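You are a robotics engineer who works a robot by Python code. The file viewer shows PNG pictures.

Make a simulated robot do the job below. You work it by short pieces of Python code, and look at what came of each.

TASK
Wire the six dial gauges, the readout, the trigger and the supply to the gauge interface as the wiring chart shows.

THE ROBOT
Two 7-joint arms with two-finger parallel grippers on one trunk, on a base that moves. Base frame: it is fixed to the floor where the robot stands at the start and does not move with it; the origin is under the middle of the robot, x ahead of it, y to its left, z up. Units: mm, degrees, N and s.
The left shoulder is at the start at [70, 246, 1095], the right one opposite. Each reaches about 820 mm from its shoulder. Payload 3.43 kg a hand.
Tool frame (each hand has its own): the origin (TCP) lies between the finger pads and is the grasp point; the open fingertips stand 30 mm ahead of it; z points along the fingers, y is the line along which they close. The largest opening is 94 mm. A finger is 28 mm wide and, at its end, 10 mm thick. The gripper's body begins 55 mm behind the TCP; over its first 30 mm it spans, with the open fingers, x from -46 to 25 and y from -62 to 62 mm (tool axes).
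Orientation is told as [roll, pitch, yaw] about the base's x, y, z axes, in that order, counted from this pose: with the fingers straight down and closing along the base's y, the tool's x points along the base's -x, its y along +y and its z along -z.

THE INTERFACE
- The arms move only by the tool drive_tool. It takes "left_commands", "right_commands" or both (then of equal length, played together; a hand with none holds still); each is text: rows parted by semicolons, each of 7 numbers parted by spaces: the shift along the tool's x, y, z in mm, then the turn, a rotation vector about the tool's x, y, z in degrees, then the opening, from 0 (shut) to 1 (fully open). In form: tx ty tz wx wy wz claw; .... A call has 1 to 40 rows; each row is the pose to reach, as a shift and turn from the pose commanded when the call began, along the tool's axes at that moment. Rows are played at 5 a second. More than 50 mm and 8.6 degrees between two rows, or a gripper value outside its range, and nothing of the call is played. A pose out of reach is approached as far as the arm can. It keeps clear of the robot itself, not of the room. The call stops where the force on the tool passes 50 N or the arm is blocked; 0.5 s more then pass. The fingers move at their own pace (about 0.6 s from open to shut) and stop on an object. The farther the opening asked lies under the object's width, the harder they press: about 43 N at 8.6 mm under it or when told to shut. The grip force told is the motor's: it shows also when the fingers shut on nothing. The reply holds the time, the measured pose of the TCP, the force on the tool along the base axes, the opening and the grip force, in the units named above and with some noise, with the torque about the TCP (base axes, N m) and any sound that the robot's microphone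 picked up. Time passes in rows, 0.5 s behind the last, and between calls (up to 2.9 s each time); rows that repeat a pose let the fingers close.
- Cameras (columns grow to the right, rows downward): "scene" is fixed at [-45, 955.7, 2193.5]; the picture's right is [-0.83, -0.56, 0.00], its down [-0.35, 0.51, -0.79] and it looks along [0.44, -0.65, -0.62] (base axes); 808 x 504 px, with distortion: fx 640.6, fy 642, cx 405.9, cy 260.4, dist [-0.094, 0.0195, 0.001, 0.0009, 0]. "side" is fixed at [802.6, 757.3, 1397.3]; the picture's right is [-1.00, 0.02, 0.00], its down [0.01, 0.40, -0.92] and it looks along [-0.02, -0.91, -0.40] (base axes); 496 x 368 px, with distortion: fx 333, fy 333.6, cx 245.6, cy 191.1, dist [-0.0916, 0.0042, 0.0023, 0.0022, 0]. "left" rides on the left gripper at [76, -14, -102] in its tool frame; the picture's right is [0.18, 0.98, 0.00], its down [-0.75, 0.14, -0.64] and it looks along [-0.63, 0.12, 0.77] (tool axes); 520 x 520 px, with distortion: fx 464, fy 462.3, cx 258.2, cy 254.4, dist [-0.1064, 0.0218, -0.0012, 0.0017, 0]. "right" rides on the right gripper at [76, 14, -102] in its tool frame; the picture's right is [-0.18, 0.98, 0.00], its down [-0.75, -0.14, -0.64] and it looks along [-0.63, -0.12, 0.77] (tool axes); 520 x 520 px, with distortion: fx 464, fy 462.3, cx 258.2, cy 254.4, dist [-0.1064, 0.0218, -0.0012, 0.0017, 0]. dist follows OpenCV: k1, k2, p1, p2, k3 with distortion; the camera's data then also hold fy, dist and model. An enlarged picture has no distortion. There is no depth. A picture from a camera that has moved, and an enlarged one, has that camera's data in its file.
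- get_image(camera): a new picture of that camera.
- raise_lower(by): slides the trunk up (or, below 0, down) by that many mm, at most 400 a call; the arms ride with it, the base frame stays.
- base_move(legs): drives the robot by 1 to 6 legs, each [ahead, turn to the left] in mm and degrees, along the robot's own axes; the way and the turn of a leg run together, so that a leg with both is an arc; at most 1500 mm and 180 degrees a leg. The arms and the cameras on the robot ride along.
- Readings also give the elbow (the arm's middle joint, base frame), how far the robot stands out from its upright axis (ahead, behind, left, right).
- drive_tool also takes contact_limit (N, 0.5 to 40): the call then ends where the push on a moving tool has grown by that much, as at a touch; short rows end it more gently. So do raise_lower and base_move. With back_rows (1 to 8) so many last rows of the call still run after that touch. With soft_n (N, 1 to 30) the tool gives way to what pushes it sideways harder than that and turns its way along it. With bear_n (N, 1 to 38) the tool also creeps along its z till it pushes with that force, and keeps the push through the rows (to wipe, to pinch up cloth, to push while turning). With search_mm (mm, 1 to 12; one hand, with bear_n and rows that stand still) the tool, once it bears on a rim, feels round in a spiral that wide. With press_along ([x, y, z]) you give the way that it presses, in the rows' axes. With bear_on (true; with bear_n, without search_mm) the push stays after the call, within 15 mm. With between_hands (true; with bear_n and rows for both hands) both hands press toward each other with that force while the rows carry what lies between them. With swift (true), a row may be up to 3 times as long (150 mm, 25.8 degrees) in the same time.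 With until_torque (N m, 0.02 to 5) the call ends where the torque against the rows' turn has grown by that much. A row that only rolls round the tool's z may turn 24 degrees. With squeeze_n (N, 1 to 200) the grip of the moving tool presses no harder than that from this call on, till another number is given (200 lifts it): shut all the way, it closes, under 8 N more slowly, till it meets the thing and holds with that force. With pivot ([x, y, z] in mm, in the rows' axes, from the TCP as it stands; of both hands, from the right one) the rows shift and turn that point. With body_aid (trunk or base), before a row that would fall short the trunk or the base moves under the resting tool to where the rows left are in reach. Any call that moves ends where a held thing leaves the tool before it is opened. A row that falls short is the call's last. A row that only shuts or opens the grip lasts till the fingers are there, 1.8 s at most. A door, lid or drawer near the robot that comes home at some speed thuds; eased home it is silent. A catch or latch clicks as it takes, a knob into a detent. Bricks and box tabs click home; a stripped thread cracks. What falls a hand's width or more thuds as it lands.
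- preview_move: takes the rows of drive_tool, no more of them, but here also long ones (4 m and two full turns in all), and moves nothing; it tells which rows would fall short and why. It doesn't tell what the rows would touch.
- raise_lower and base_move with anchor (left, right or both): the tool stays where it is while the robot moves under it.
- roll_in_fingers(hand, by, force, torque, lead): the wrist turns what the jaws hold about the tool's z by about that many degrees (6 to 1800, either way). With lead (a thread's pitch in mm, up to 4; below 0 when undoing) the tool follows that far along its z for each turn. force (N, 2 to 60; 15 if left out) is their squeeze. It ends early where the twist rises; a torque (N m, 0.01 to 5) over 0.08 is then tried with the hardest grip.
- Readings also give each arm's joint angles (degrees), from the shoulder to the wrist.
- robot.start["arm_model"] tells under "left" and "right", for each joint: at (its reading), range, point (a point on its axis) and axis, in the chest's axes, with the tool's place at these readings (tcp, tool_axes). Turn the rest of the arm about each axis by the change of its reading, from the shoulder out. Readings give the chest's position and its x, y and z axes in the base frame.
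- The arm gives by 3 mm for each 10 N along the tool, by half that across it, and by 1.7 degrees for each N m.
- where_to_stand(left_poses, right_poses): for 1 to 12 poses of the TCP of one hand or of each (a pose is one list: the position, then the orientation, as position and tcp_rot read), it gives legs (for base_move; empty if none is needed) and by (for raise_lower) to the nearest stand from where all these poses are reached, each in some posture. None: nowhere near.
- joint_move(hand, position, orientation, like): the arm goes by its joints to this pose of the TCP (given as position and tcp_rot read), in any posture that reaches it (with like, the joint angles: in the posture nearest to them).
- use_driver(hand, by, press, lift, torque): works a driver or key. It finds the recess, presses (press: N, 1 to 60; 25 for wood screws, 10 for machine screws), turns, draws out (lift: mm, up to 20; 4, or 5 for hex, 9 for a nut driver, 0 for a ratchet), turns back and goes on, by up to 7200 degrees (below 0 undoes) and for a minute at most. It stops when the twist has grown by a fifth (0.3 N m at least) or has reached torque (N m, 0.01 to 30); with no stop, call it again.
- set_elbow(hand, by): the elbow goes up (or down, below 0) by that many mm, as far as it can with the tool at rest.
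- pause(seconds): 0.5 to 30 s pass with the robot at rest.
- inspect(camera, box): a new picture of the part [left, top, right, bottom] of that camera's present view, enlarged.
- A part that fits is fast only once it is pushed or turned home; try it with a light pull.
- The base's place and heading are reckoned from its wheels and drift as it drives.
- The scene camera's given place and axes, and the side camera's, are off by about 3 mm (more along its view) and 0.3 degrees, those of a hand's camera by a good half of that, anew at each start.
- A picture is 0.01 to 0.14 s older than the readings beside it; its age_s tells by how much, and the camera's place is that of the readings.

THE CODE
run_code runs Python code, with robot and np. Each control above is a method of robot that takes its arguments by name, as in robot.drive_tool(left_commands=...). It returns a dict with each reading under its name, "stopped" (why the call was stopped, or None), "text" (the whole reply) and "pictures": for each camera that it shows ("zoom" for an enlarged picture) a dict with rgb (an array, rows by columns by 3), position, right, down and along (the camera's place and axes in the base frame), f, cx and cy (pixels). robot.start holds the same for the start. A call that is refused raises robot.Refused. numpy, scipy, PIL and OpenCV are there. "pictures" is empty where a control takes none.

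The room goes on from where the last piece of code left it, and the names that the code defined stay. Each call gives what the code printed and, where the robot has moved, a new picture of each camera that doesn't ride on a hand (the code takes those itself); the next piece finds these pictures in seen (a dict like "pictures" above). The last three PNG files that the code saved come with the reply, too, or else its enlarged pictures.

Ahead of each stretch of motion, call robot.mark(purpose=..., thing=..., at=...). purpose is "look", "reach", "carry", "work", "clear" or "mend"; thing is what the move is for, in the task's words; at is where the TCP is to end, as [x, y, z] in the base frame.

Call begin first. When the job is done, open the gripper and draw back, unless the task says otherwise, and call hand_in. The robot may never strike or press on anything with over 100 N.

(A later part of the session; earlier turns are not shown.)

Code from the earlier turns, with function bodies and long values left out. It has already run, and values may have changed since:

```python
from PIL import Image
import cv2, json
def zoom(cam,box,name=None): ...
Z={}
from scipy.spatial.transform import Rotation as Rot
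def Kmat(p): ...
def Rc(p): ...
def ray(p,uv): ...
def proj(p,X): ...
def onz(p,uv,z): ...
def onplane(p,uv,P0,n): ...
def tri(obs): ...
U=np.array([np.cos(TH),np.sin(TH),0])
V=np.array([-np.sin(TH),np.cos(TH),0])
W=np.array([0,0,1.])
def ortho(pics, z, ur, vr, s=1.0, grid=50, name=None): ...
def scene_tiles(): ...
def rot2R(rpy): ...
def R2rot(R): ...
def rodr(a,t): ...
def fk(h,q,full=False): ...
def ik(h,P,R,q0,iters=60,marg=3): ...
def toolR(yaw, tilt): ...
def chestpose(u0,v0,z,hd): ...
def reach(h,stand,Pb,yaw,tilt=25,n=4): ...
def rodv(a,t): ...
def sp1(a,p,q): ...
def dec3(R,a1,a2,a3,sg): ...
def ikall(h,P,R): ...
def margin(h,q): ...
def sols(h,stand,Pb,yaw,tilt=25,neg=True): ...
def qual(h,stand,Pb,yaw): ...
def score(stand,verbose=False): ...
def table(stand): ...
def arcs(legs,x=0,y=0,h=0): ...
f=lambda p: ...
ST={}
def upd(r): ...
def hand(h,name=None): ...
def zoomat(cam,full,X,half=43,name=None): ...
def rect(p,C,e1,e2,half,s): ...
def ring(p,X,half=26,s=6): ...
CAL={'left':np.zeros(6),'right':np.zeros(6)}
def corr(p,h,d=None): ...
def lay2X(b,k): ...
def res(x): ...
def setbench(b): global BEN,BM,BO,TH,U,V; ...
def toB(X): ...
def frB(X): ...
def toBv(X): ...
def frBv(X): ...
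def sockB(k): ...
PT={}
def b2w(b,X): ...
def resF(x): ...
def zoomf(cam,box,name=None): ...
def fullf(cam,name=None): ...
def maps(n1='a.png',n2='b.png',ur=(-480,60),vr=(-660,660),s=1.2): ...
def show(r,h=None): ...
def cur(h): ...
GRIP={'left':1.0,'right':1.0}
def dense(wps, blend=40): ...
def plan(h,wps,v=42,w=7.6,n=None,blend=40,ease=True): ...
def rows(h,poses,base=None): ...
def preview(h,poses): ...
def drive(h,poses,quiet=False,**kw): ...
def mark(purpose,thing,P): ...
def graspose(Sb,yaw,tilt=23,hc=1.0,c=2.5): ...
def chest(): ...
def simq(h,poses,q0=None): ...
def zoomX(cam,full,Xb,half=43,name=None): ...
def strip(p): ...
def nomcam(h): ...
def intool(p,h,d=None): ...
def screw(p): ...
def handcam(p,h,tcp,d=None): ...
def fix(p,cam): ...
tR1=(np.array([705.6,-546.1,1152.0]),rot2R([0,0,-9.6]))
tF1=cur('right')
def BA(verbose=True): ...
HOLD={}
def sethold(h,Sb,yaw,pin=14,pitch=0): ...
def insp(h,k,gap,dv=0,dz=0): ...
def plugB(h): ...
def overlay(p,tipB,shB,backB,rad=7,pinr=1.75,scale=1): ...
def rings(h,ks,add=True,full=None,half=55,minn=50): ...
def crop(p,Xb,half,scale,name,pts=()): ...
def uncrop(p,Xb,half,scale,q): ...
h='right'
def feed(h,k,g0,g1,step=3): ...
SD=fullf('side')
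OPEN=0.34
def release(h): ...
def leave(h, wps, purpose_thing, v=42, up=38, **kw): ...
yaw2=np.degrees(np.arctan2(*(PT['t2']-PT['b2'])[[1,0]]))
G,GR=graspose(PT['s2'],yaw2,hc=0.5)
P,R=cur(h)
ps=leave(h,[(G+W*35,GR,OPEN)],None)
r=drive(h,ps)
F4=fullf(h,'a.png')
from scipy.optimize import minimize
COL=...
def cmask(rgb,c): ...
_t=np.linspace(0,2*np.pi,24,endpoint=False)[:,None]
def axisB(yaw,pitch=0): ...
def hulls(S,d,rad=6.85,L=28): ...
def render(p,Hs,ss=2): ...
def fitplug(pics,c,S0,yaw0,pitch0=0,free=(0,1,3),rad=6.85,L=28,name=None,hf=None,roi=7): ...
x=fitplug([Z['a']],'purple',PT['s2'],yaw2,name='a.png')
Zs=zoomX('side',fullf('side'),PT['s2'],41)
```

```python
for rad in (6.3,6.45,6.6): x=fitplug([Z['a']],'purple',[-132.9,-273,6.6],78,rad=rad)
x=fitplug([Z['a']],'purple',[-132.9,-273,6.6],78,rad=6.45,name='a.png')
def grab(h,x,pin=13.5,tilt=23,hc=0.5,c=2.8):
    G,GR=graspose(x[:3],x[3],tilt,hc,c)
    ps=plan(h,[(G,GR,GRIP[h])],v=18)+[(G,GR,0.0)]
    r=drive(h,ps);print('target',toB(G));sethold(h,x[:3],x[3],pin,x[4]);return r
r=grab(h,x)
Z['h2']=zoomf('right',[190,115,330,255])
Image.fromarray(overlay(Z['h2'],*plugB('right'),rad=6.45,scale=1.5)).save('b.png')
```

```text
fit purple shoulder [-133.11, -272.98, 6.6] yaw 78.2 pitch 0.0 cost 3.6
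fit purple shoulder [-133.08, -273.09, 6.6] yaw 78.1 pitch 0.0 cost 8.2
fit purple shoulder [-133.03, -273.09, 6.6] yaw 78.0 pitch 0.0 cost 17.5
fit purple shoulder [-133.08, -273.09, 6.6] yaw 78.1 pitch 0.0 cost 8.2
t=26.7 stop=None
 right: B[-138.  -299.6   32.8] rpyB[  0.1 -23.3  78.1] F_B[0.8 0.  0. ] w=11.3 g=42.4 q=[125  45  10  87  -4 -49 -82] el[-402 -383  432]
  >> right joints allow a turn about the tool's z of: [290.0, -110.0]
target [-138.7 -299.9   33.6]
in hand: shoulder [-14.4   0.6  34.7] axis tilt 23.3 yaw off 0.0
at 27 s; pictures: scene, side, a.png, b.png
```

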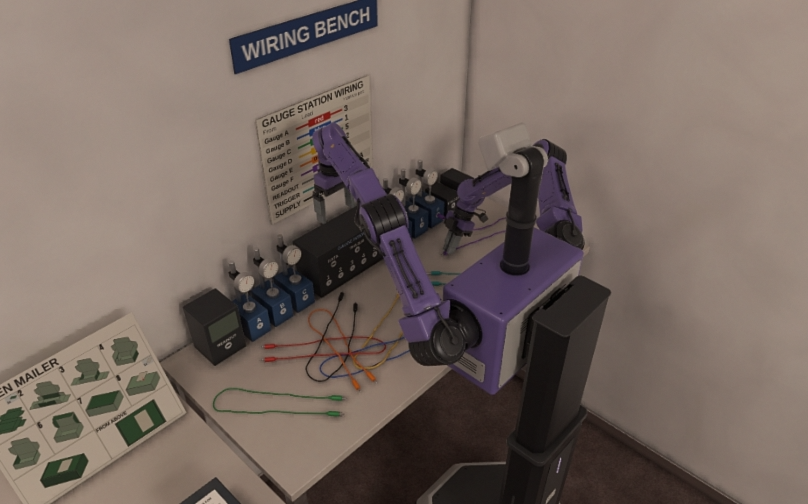

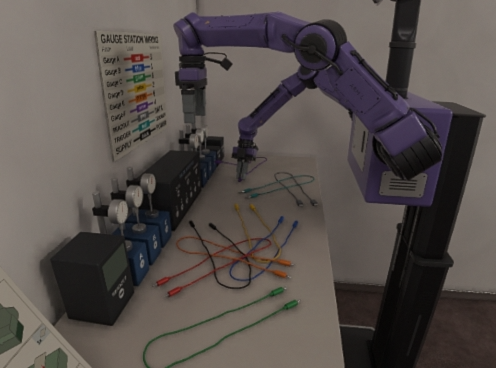

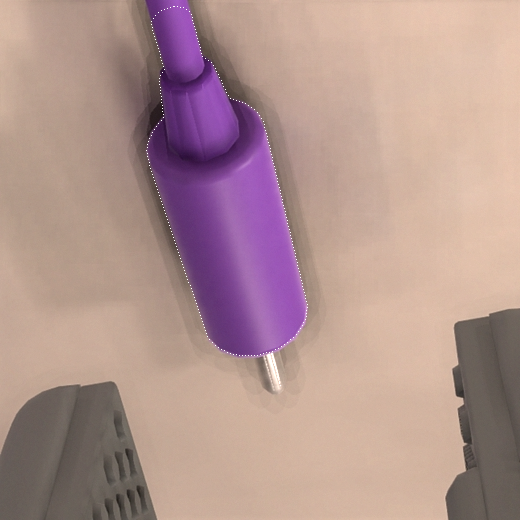

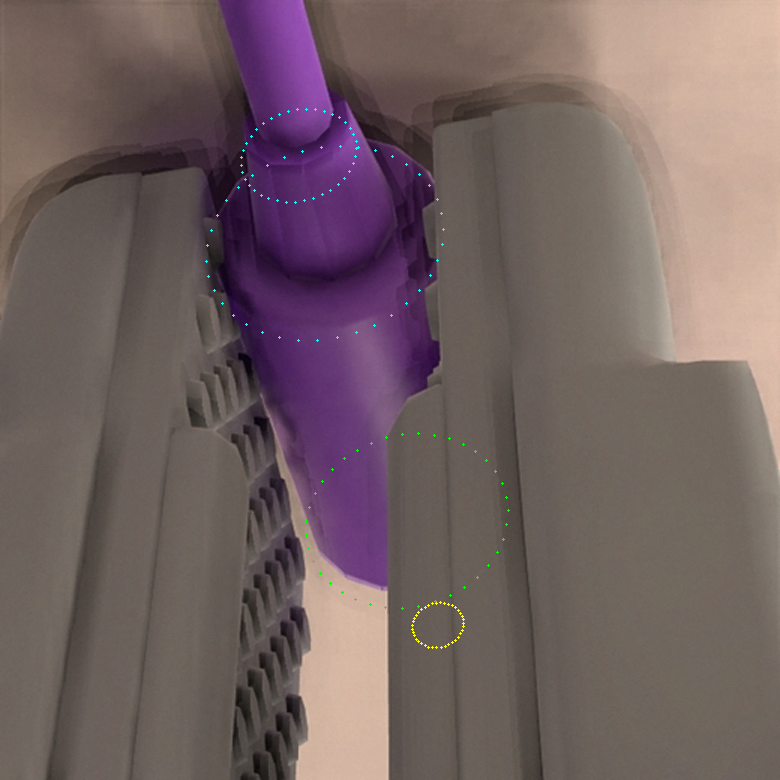

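```python
RAD=6.27
def carry(h,k,thing,via=(),gap=None,lift=28,v=40,back=24,yawpath=None,check=True,go=True):
    P,R=cur(h);gap=gap or HOLD[h]['pin']+10;PI,RI=insp(h,k,gap)
    tl=HOLD[h]['tilt'];y0=np.degrees(np.arctan2(*toBv(-R[:,0])[[1,0]]));y0=y0 if yawpath is None else y0+yawpath
    pts=[P+W*lift]+[frB(x[:3]) for x in via]+[PI-U*back]
    L=np.r_[0,np.cumsum([np.linalg.norm(pts[i+1]-pts[i]) for i in range(len(pts)-1)])];fr=.05+.87*L/L[-1]
    wps=[]
    for i,(p_,f_) in enumerate(zip(pts,fr)):
        yy=y0*(1-f_)
        if 0<i<=len(via) and len(via[i-1])>3: yy=via[i-1][3]
        if wps:
            dy=yy-ylast
            if abs(dy)>100: wps.append(((wps[-1][0]+p_)/2,toolR(ylast+dy/2,tl),0,5))
        wps.append((p_,toolR(yy,tl),0,14 if i==0 else (18 if i==len(pts)-1 else 60)));ylast=yy
    ps=plan(h,wps+[(PI,RI,0)],v=v)
    if check: print(len(ps),preview(h,ps));simq(h,ps)
    if not go: return ps
    mark('carry',thing,insp(h,k,0)[0]);r=drive(h,ps);print('target',toB(PI),'plug',plugB(h));return r
r=carry(h,'4','purple lead, plug for port 4',via=[(-105,-160,72)])
F3=fullf(h,'a.png')
o_,ims=rings(h,['3','5','TRIG','2','6'],full=F3)
Z['sd']=zoomX('side',fullf('side'),sockB('4')+[-25,0,0],41)
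crop(Z['sd'],sockB('4')+[-25,0,0],70,6,'b.png',list(plugB(h))+[sockB('4')]);
```

```text
13 every row is in reach
sim: unreachable [] maxstep 17 minmargin 0 qend [128. -20.   6.  85.   3. -22.  29.] elbow [-362.  -79.  478.]
t=30.9 stop=None
 right: B[-51.7 -21.2  71.6] rpyB[  0.2 -23.3  -0. ] F_B[-0.4 -0.2  0.4] w=11.3 g=42.9 q=[124  -4  22  85 -45 -30  66] el[-339 -148  473]
  >> right joints allow a turn about the tool's z of: [110.0, -260.0]
target [-50.4 -25.   71.2] plug (array([-11.3, -21.1,  45.4]), array([-24.8, -21.1,  45.4]), array([-52.8, -21.1,  45.4]))
 ring 3 [0.0, 0.79, -0.49] R 10.59 n 90 sd 0.04 ok
 ring 5 [0.0, 0.58, -0.55] R 10.60 n 54 sd 0.01 ok
 ring TRIG [-0.0, 12.18, -9.28] R 9.85 n 55 sd 1.06 BAD
 ring 6 [-0.0, 0.4, -0.58] R 10.61 n 90 sd 0.03 ok
at 31 s; pictures: scene, side, a.png, b.png
```

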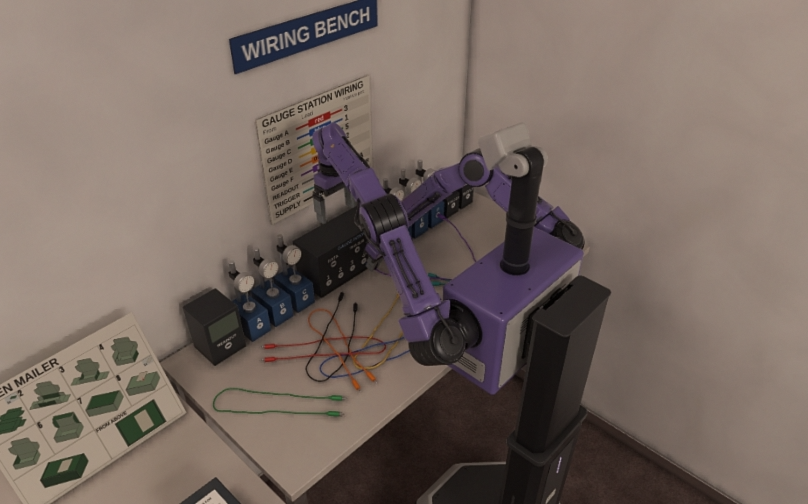

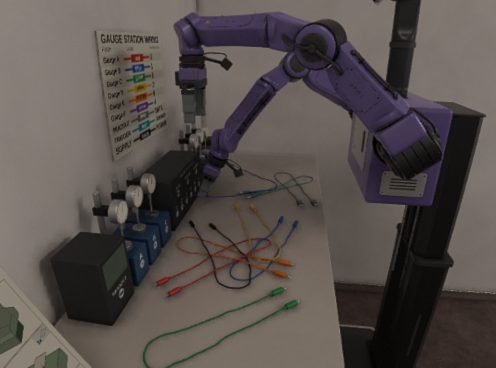

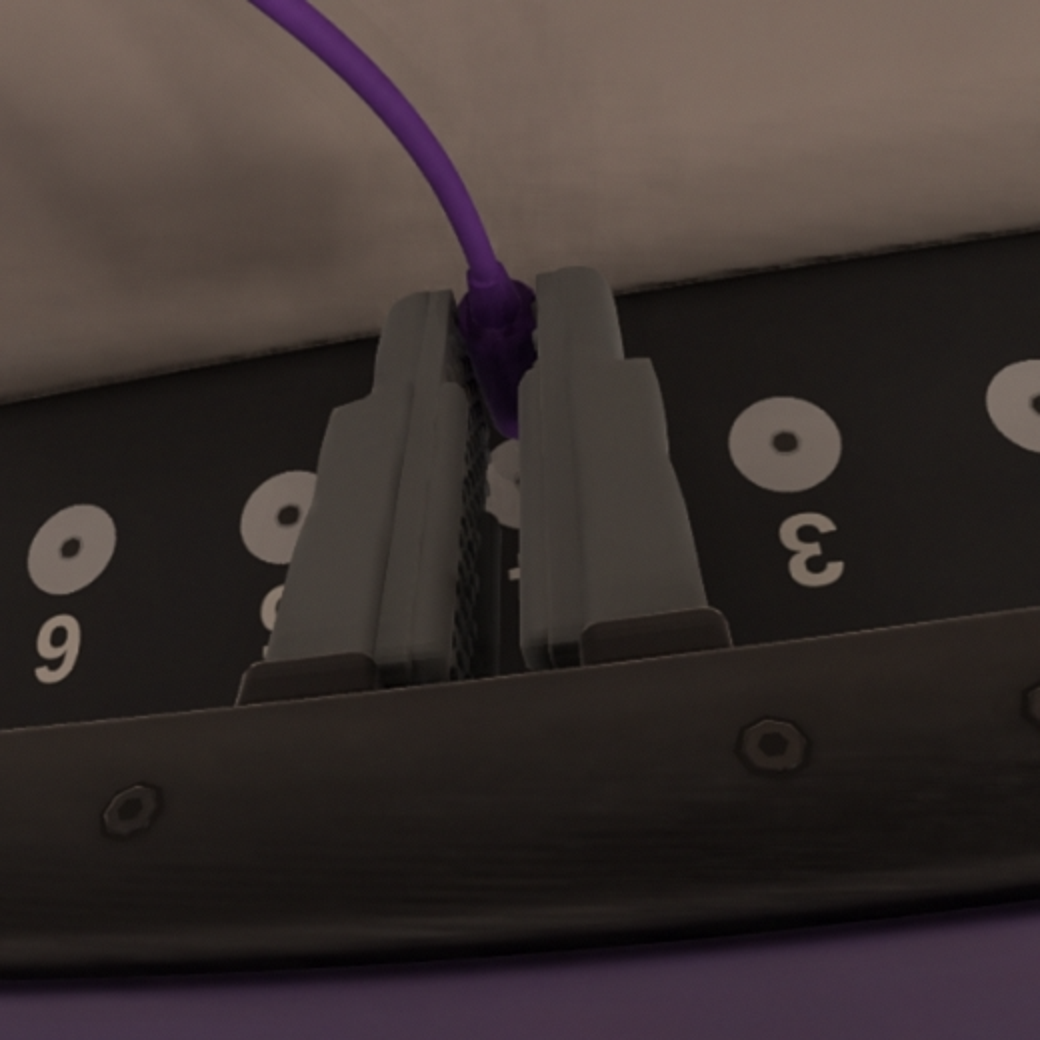

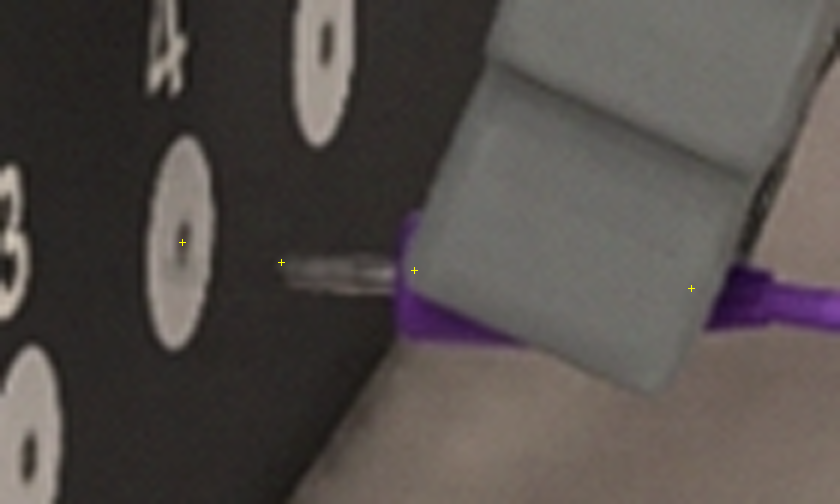

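```python
RC={'right':cur('right')[1],'left':cur('left')[1]}
def rows(h,poses,base=None):
    P0=cur(h)[0];R0=RC[h]
    return '; '.join(' '.join(f'{x:.2f}' for x in np.r_[R0.T@(P-P0),Rot.from_matrix(R0.T@R).as_rotvec(degrees=True)])+f' {np.clip(g,0,1):.3f}' for P,R,g in poses)
def drive(h,poses,quiet=False,**kw):
    r=upd(robot.drive_tool(**{h+'_commands':rows(h,poses)},**kw));GRIP[h]=poses[-1][2]
    Rm=cur(h)[1];free=np.linalg.norm(r[h+'_contact_force'])<1.8
    Rn=poses[-1][1];e=Rot.from_matrix(Rm@Rn.T).as_rotvec()
    if np.degrees(np.linalg.norm(e))>2.5 and (free or r['stopped']): RC[h]=Rm
    else: RC[h]=Rot.from_rotvec(e*(.25 if free else 0)).as_matrix()@Rn
    if not quiet: show(r,h)
    return r
def push(h,k,thing,err,over=6.5,limit=17):
    # err: where the tip is relative to the hole (u,v,z), as measured
    P,R=cur(h);R=RC[h];gap=-err[0]+HOLD[h]['pin'];L=-err[1]*V-err[2]*W
    xs=[min(3,-err[0]*.3),min(6,-err[0]*.6)];ps=[(P+L*.7+U*xs[0],R,0),(P+L+U*xs[1],R,0)]
    n=int(np.ceil((gap+over-xs[1])/3.2))
    ps+=[(P+L+U*x,R,0) for x in np.linspace(xs[1],gap+over,n+1)[1:]]
    mark('work',thing,P+L+U*gap)
    r=drive(h,ps,contact_limit=limit);print('moved',toBv(cur(h)[0]-P),'wanted',toBv(L+U*gap),'plug',plugB(h)[1]);return r
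def tug(h,n=4.0):
    P,R=cur(h);F=toBv(ST[h+'_contact_force']);d=max(0,-F[0])*.5+n*.42;R=RC[h]
    r=drive(h,[(P-U*d*.7,R,0),(P-U*d,R,0),(P-U*d,R,0)]);print('pull moved',toBv(cur(h)[0]-P));return r
r=push(h,'4','purple lead into port 4',[-11.3,3.3,-0.6])
Z['sd']=zoomX('side',fullf('side'),sockB('4')+[-25,0,0],41)
crop(Z['sd'],sockB('4')+[-25,0,0],70,6,'b.png',list(plugB(h))+[sockB('4')]);
```

```text
t=33.4 stop=None
 right: B[-27.8 -24.8  72.4] rpyB[ -0.1 -22.8   0.4] F_B[-13.    0.3  -0.3] w=11.3 g=42.5 q=[119  -2  24  77 -42 -36  61] el[-327 -159  453]
  >> right joints allow a turn about the tool's z of: [140.0, -250.0]
  >> heard: snap
moved [23.9 -3.6  0.8] wanted [24.8 -3.3  0.6] plug [ -1.1 -24.7  46. ]
at 33 s; pictures: scene, side, b.png
```

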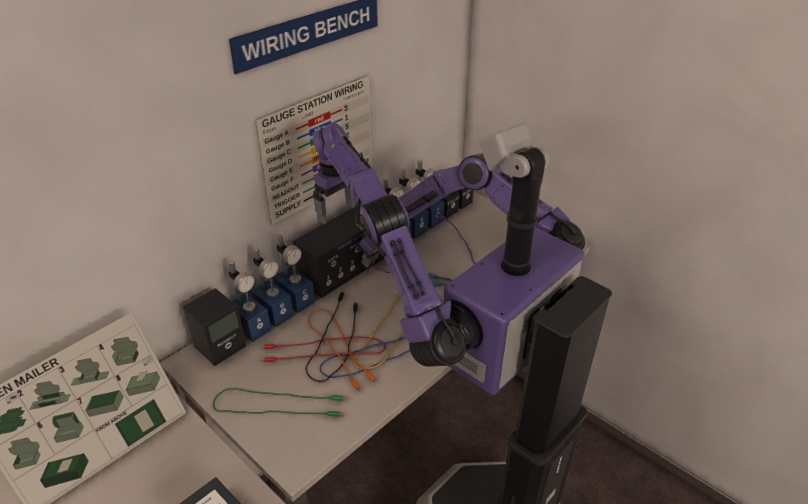

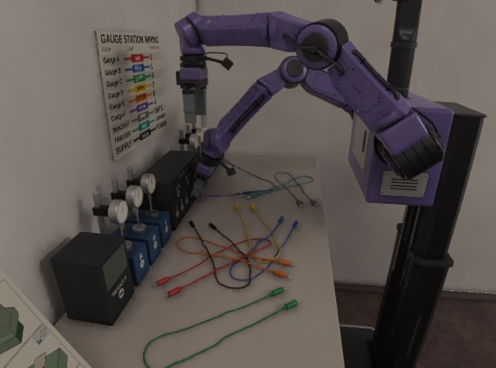

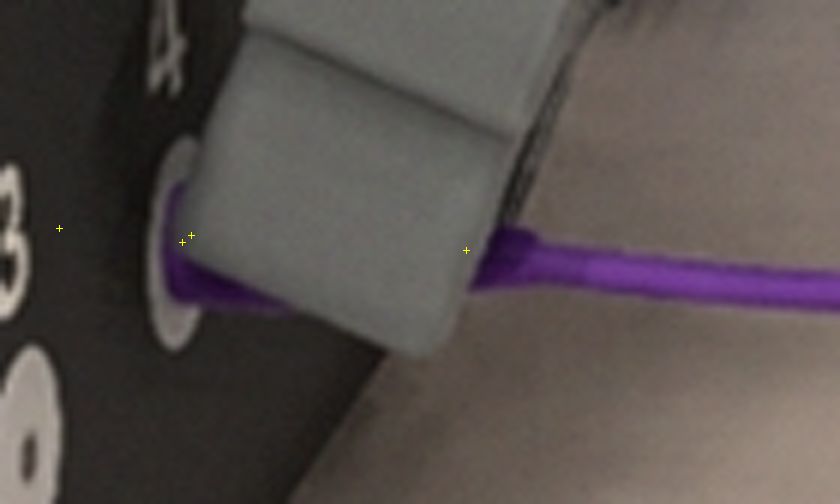

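```python
r=tug(h)
T,T2=maps(None,'b.png')
Z['a']=zoomf('side',[185,150,330,258],'a.png')
```

```text
t=34.1 stop=None
 right: B[-28.1 -24.8  72. ] rpyB[ -0.  -23.4   0.5] F_B[ 2.5  2.8 -0.8] w=11.3 g=43.3 q=[120  -3  23  79 -43 -33  62] el[-327 -158  460]
  >> right joints allow a turn about the tool's z of: [130.0, -250.0]
pull moved [-0.3 -0.1 -0.4]
at 34 s; pictures: scene, side, b.png, a.png
```

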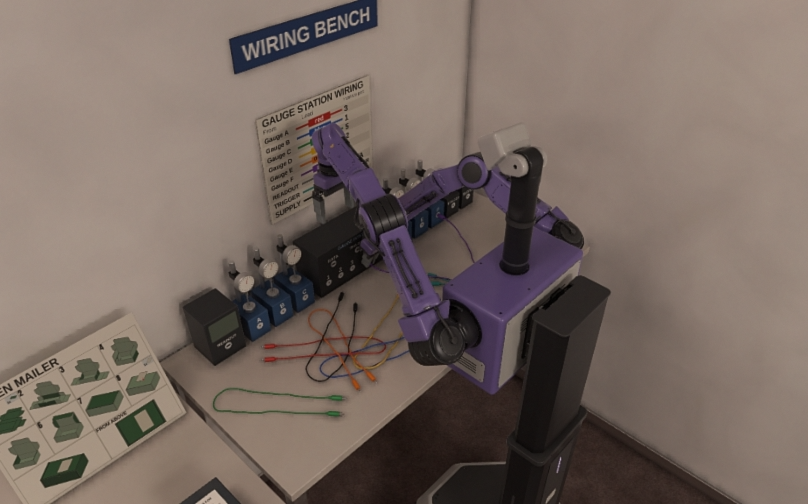

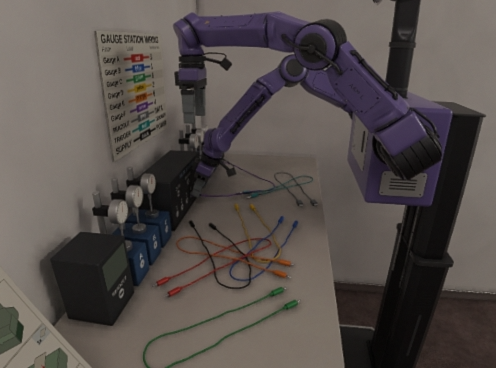

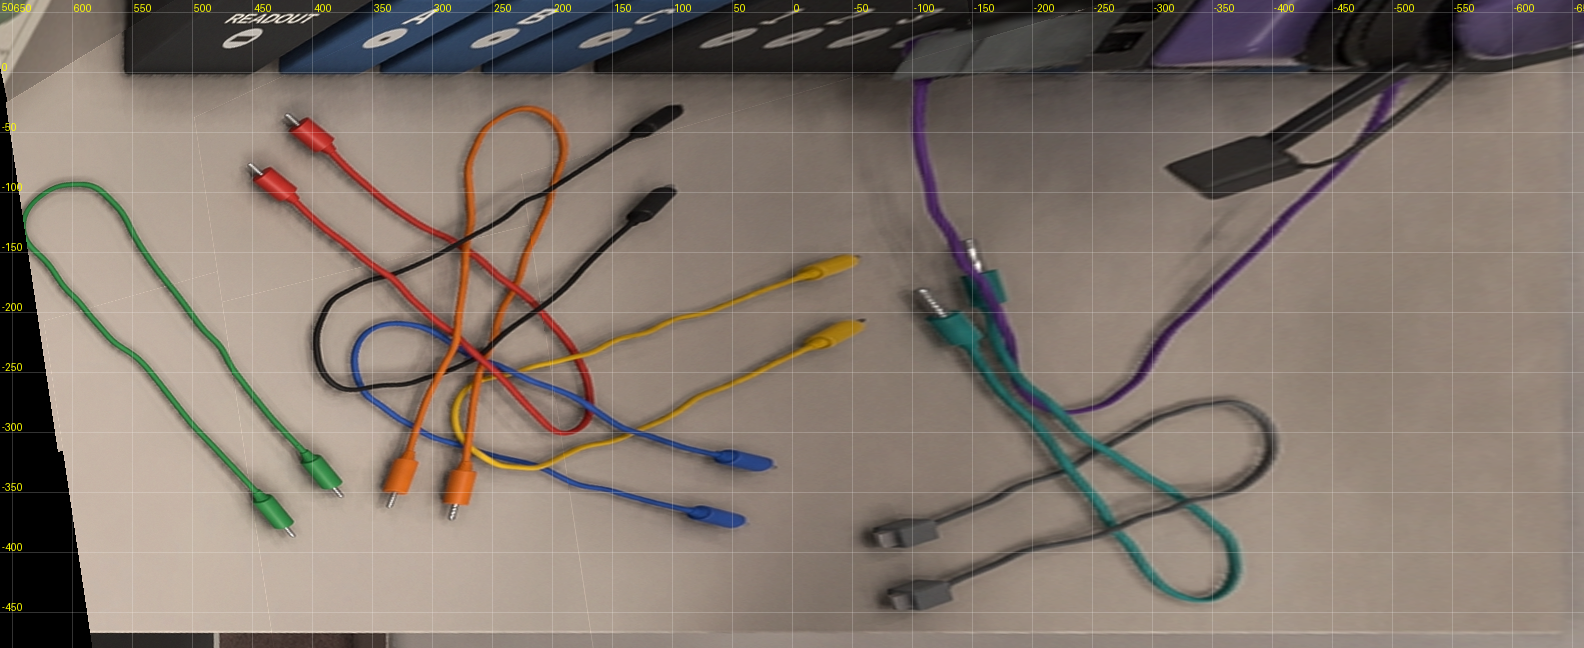

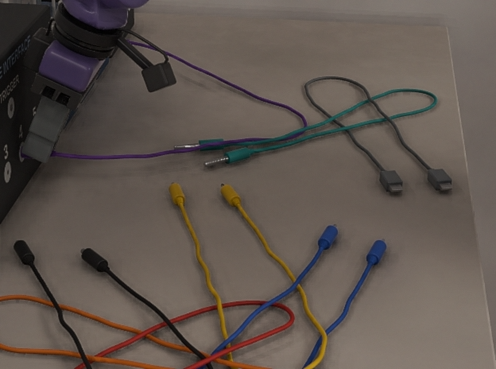

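```python
SD=fullf('side');SC=fullf('scene')
Z['a']=zoomX('side',SD,[-200,-150,7],41)
Z['b']=zoomX('scene',SC,[-200,-150,7],67,'b.png')
Image.fromarray(Z['a']['rgb']).resize((992,738),Image.BICUBIC).save('a.png')
a=intool(F3,'right',CAL['right'])
for uv in [(612,290),(622,355),(652,360),(668,450),(705,605),(730,640)]: print(onplane(a,np.array(uv)/2-.25,[14,0,0],np.array([1.,0,0])))
```

```text
[14.  17.2 20.4]
[14.  17.   2.3]
[14.  20.5  0. ]
[ 14.   20.1 -18.8]
[ 14.   20.4 -42.2]
[ 14.   21.9 -46.6]
at 34 s; pictures: b.png, a.png
```

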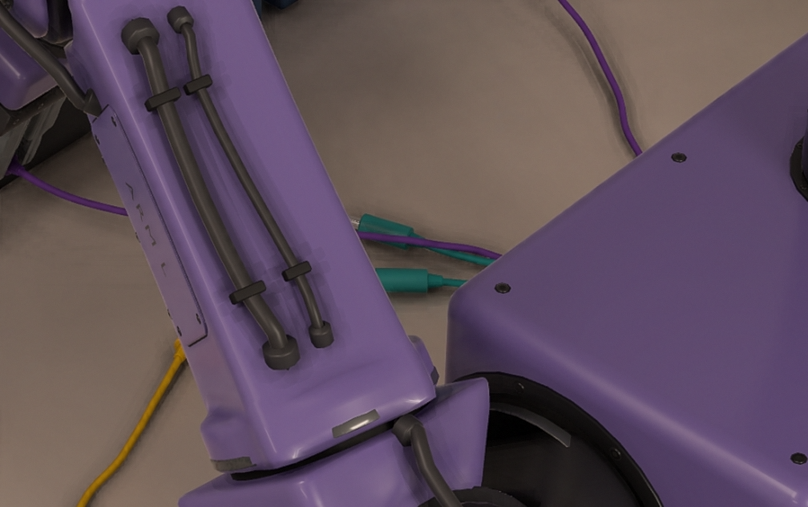

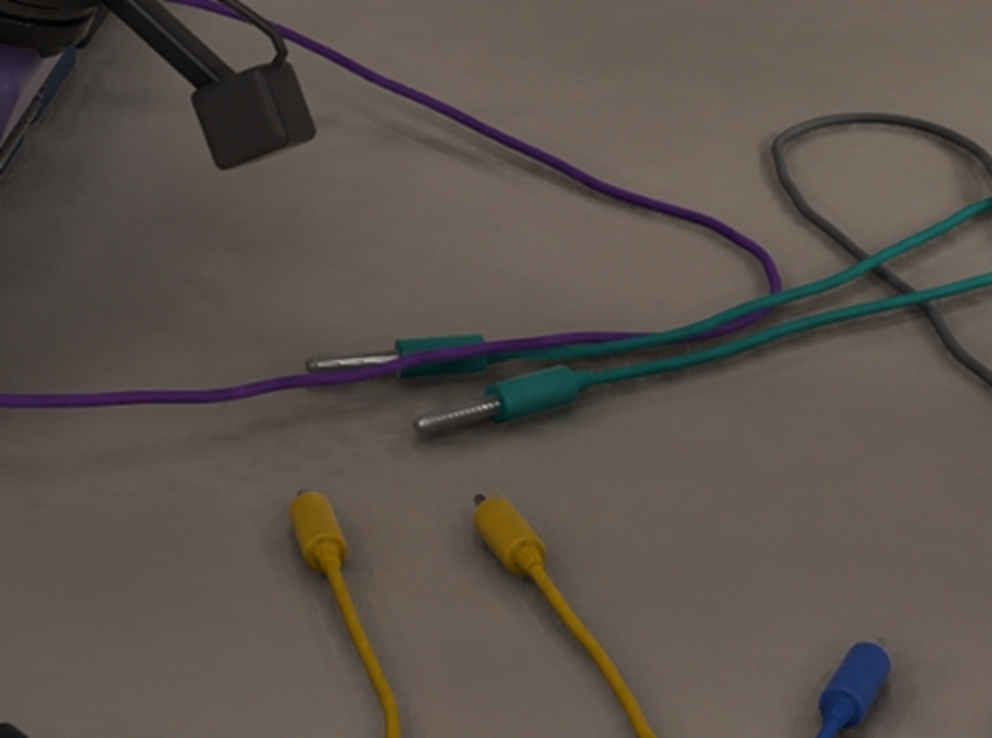

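```python
from scipy.ndimage import map_coordinates
def strand(pA,uvs,pB,c,zr=(0,110)):
    M=cv2.GaussianBlur(cmask(pB['rgb'],c),(0,0),1.5)
    for uv in uvs:
        zs=np.arange(zr[0],zr[1],.5);X=np.array([onz(pA,uv,BO[2]+z) for z in zs]);q=proj(pB,X)
        m=map_coordinates(M,[q[:,1],q[:,0]],order=1);pk=[i for i in range(len(m)) if m[i]>.4 and m[i]>=m[max(0,i-6):i+7].max()]
        print(uv,[toB(X[i]).round(0).tolist() for i in pk[:4]])
strand(Z['b'],[(20,173),(70,198),(120,211),(362,236),(400,240),(440,245),(490,254)],Z['a'],'purple',(0,60))
t1=fitplug([Z['a'],Z['b']],'teal',[-168,-152,7],20,free=(0,1,2,3),rad=6.8,name='a.png',roi=4)
t2=fitplug([Z['a'],Z['b']],'teal',[-202,-121,7],42,free=(0,1,2,3),rad=6.8,name='b.png',roi=4)
pt=handcam(Z['d'],'right',tF1);pt2=handcam(Z['tl'],'right',tR1)
for rad,L in ((6.3,28),(6.8,28),(7.2,28),(6.8,30)): fitplug([pt,pt2],'teal',[-170,-164,7],45,free=(0,1,2,3),rad=rad,L=L,name='c.png')
print(toB(tri([(pt,(92,390)),(pt2,(266,280))])[0]))
```

```text
(20, 173) []
(70, 198) [[-69.0, -30.0, 42.0]]
(120, 211) [[-90.0, -46.0, 35.0]]
(362, 236) [[-182.0, -137.0, 16.0]]
(400, 240) [[-197.0, -150.0, 14.0]]
(440, 245) [[-213.0, -164.0, 11.0]]
(490, 254) [[-235.0, -180.0, 8.0]]
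fit teal shoulder [-168.34, -153.01, 7.14] yaw 15.0 pitch 0.0 cost 184.4
fit teal shoulder [-204.26, -121.73, 8.35] yaw 41.2 pitch 0.0 cost 63.8
fit teal shoulder [-170.86, -164.06, 6.54] yaw 44.4 pitch 0.0 cost 74.4
fit teal shoulder [-170.42, -164.35, 6.73] yaw 43.6 pitch 0.0 cost 150.9
fit teal shoulder [-170.28, -164.61, 6.89] yaw 43.1 pitch 0.0 cost 220.3
fit teal shoulder [-170.09, -163.92, 6.96] yaw 43.6 pitch 0.0 cost 181.6
[-150.1 -144.3    6.8]
at 34 s; pictures: a.png, b.png, c.png
```

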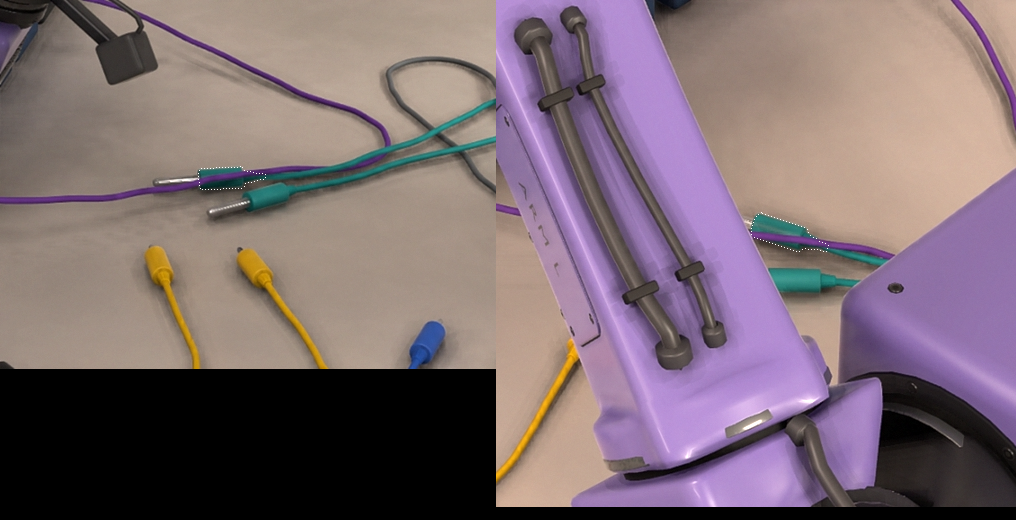

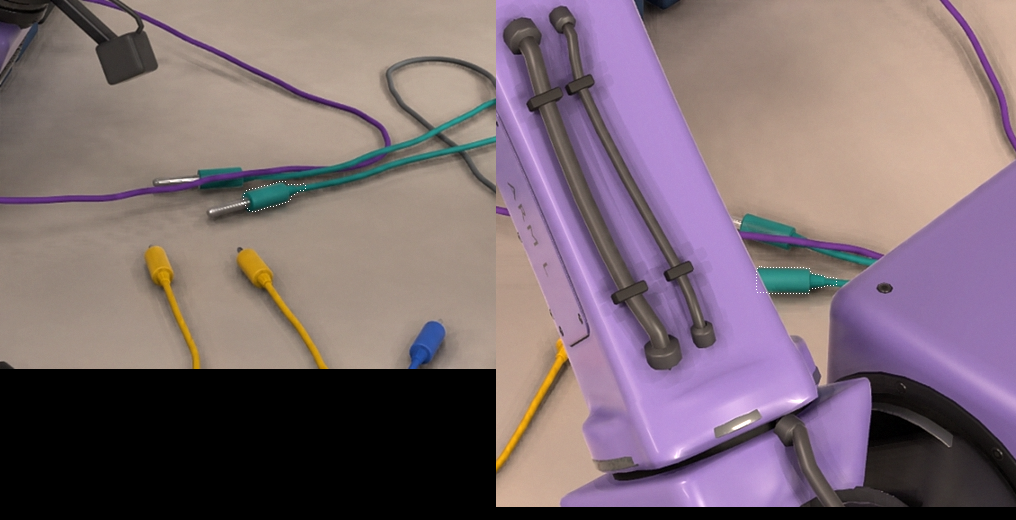

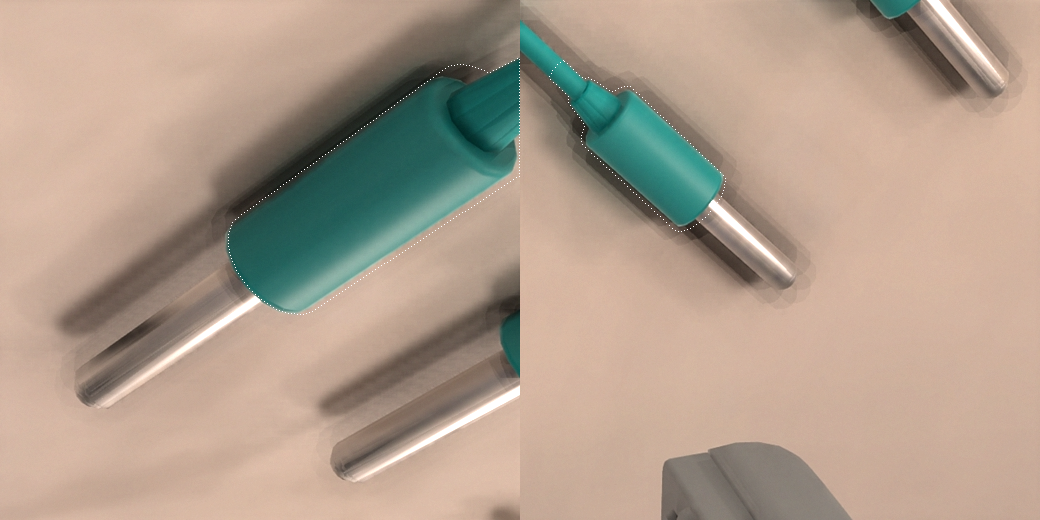

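```python
OPEN=0.30
G,GR=graspose([-168.3,-153,6.3],15)
d=frBv(axisB(15))
mark('reach','teal lead, plug for the trigger',G)
ps=leave(h,[(G+d*34+W*42,GR,0.25)],None)
print(len(ps),preview(h,ps));r=drive(h,ps);print('target',toB(G+d*34+W*42))
F4=fullf(h,'a.png')
Z['a']=zoomX(h,F4,[-178,-155,7],90)
x=fitplug([Z['a']],'teal',[-168.3,-153,6.4],15,rad=RAD,name='b.png',roi=4)
```

```text
9 every row is in reach
t=36.7 stop=None
 right: B[-162.8 -154.2   76.9] rpyB[  0.1 -23.   15.1] F_B[ 0.1  0.2 -0.1] w=24.0 g=0.0 q=[142   8   5 120 -67  -3  51] el[-391 -221  544]
  >> right joints allow a turn about the tool's z of: [260.0, -240.0]
target [-161.6 -151.2   76.1]
fit teal shoulder [-167.75, -152.55, 6.4] yaw 18.2 pitch 0.0 cost 3.2
at 37 s; pictures: scene, side, a.png, b.png
```

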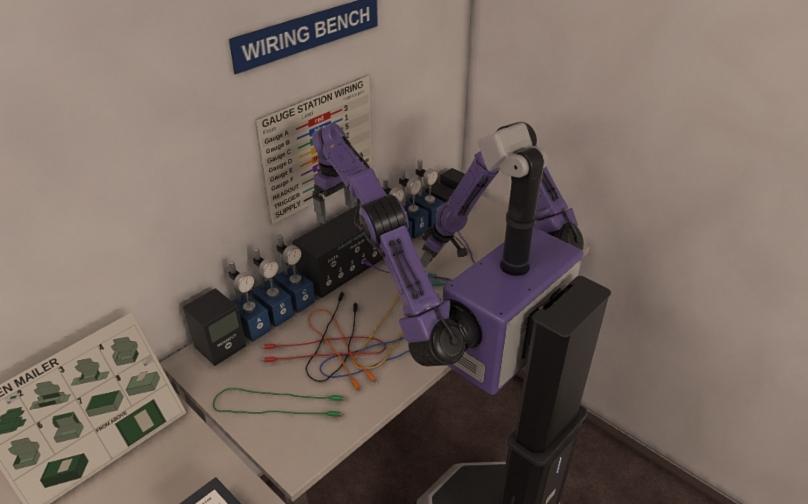

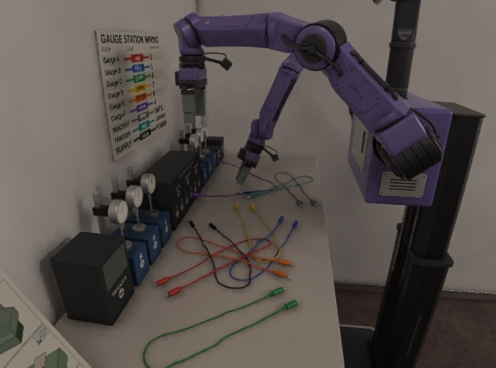

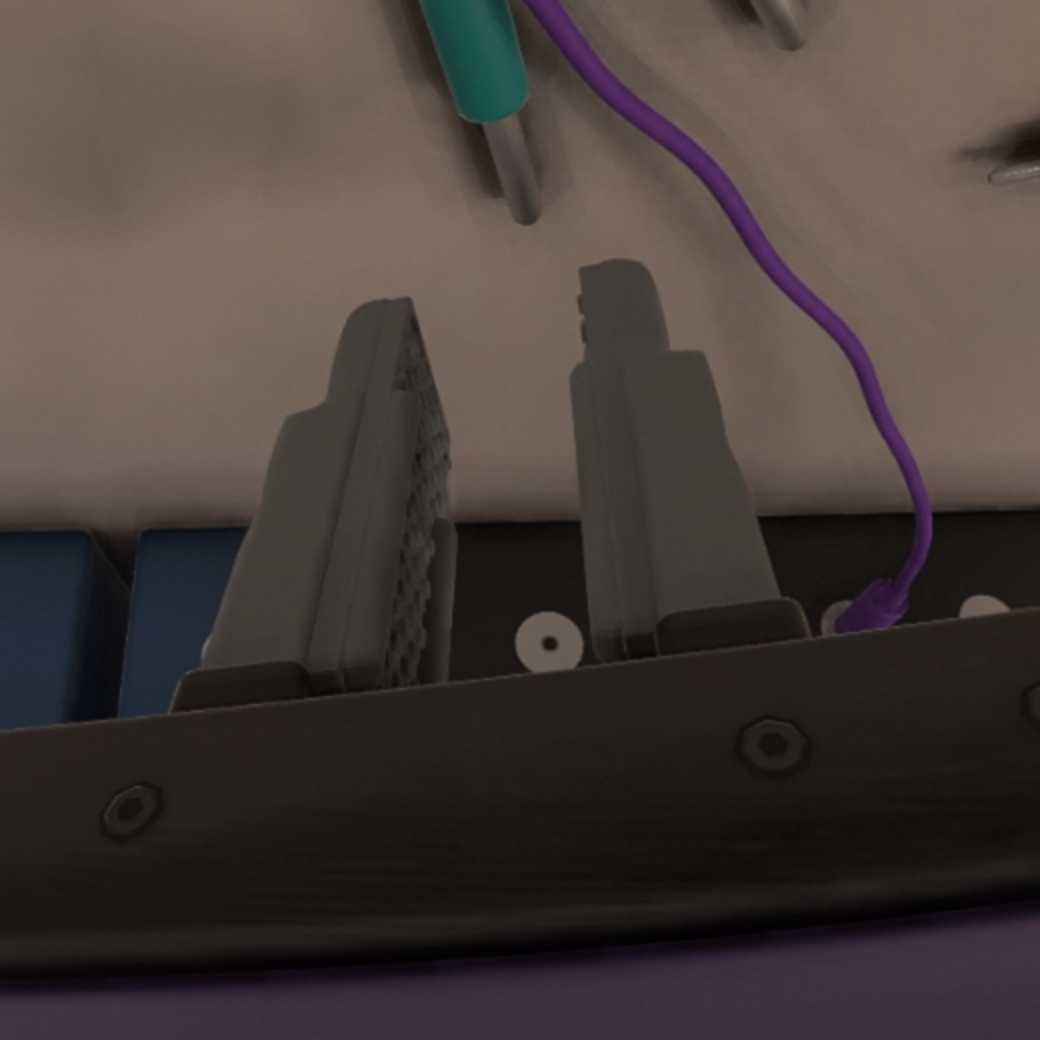

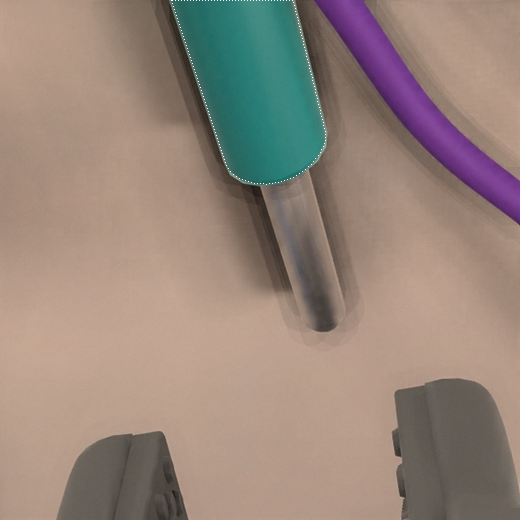

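```python
dB=axisB(x[3]);nB=np.array([-dB[1],dB[0],0])
for uv,z in [((545,5),14),((610,92),16),((690,150),19),((770,260),23)]:
    X=toB(onz(F4,np.array(uv)/2,BO[2]+z))-x[:3];print(round(X@dB),round(X@nB))
G,GR=graspose(x[:3],x[3],23,0.6,2.8);d=frBv(dB)
ps=plan(h,[(G+d*36+W*1,GR,0.225,8),(G,GR,0.225)],v=16)
r=drive(h,ps);print('target',toB(G))
F4=fullf(h,'a.png')
```

```text
-20 12
-3 19
9 31
36 43
t=38.8 stop=None
 right: B[-192.1 -162.4   33.5] rpyB[ -0.1 -22.9  18.2] F_B[0.1 0.6 0.4] w=21.4 g=0.1 q=[136 -11  -5 123 -65  21  44] el[-374 -129  521]
  >> right joints allow a turn about the tool's z of: [310.0, -20.0]
target [-193.8 -161.1   33.7]
at 39 s; pictures: scene, side, a.png
```

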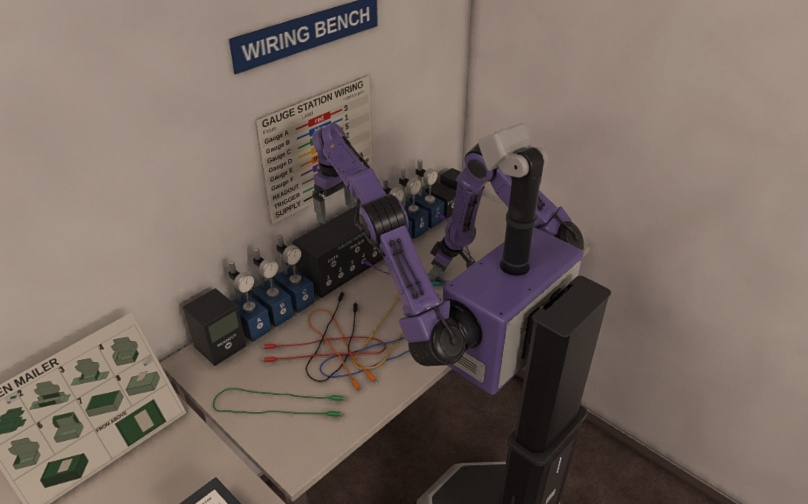

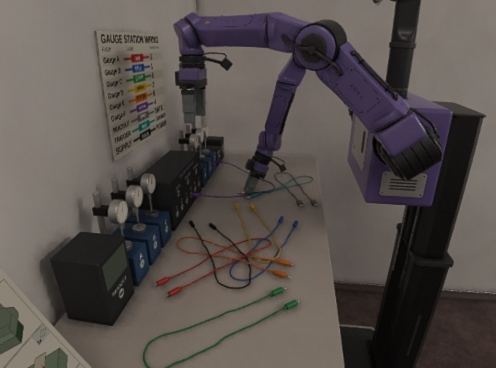

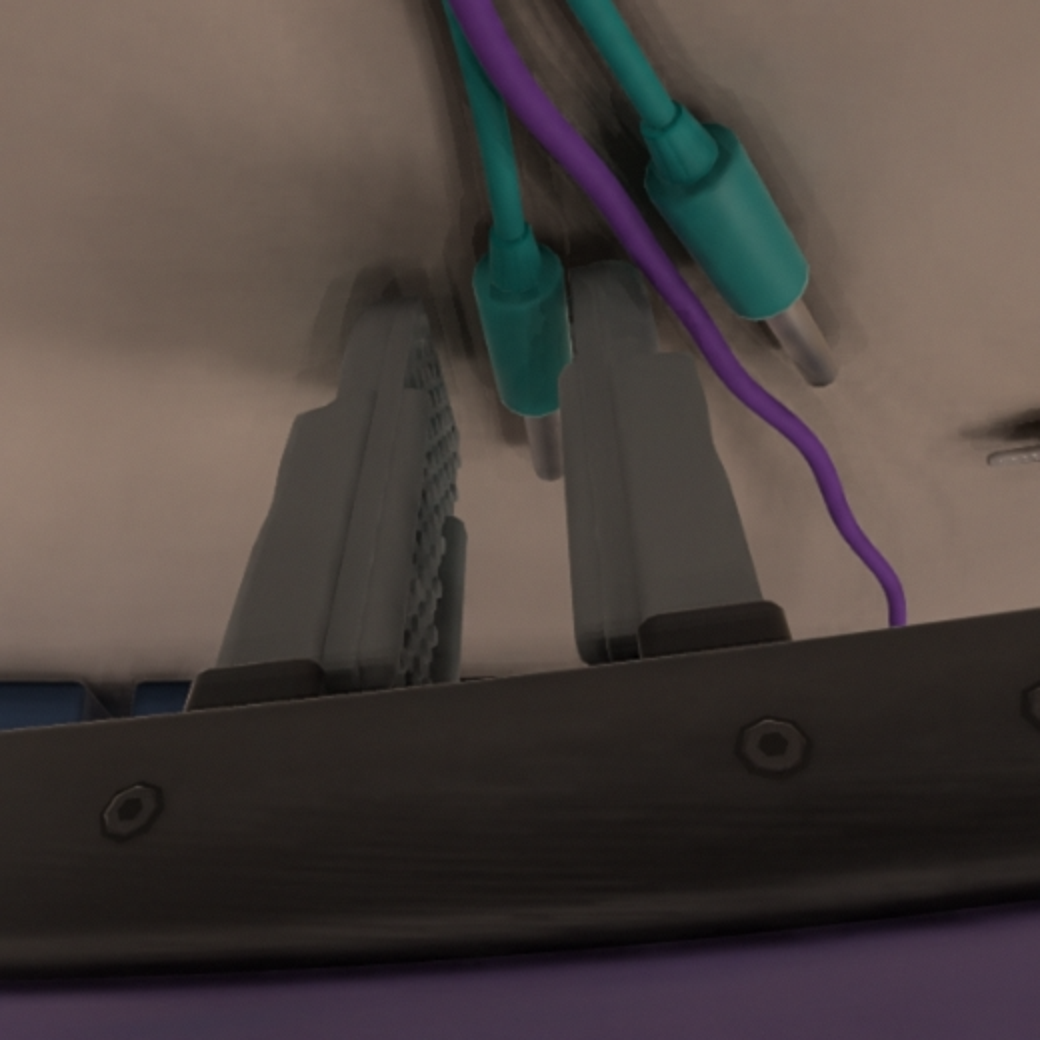

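```python
Z['a']=zoomf(h,[190,95,350,255])
x=fitplug([Z['a']],'teal',[-171,-151,6.4],17,rad=RAD,name='a.png',roi=3)
r=grab(h,x,pin=29.5,hc=0.6)
Z['h2']=zoomf('right',[190,115,330,255])
Image.fromarray(overlay(Z['h2'],*plugB('right'),rad=RAD,pinr=3.2,scale=1.5)).save('b.png')
ps=carry(h,'TRIGBOX','',via=[(-165,-300,115)],go=False)
```

```text
fit teal shoulder [-174.81, -153.88, 6.4] yaw 14.8 pitch 0.0 cost 22.6
t=40.3 stop=None
 right: B[-201.2 -158.9   34.3] rpyB[ -0.2 -22.9  14.8] F_B[ 0.7 -0.1  0.3] w=11.1 g=42.9 q=[138 -12  -4 125 -57  20  41] el[-381 -125  525]
  >> right joints allow a turn about the tool's z of: [310.0, -20.0]
target [-201.3 -160.9   33.7]
in hand: shoulder [-13.9  -1.8  36.1] axis tilt 22.9 yaw off 0.1
12 every row is in reach
sim: unreachable [] maxstep 17 minmargin 13 qend [122.  56.  20.  70. -39. -43.   2.] elbow [-433. -417.  401.]
at 40 s; pictures: scene, side, a.png, b.png
```

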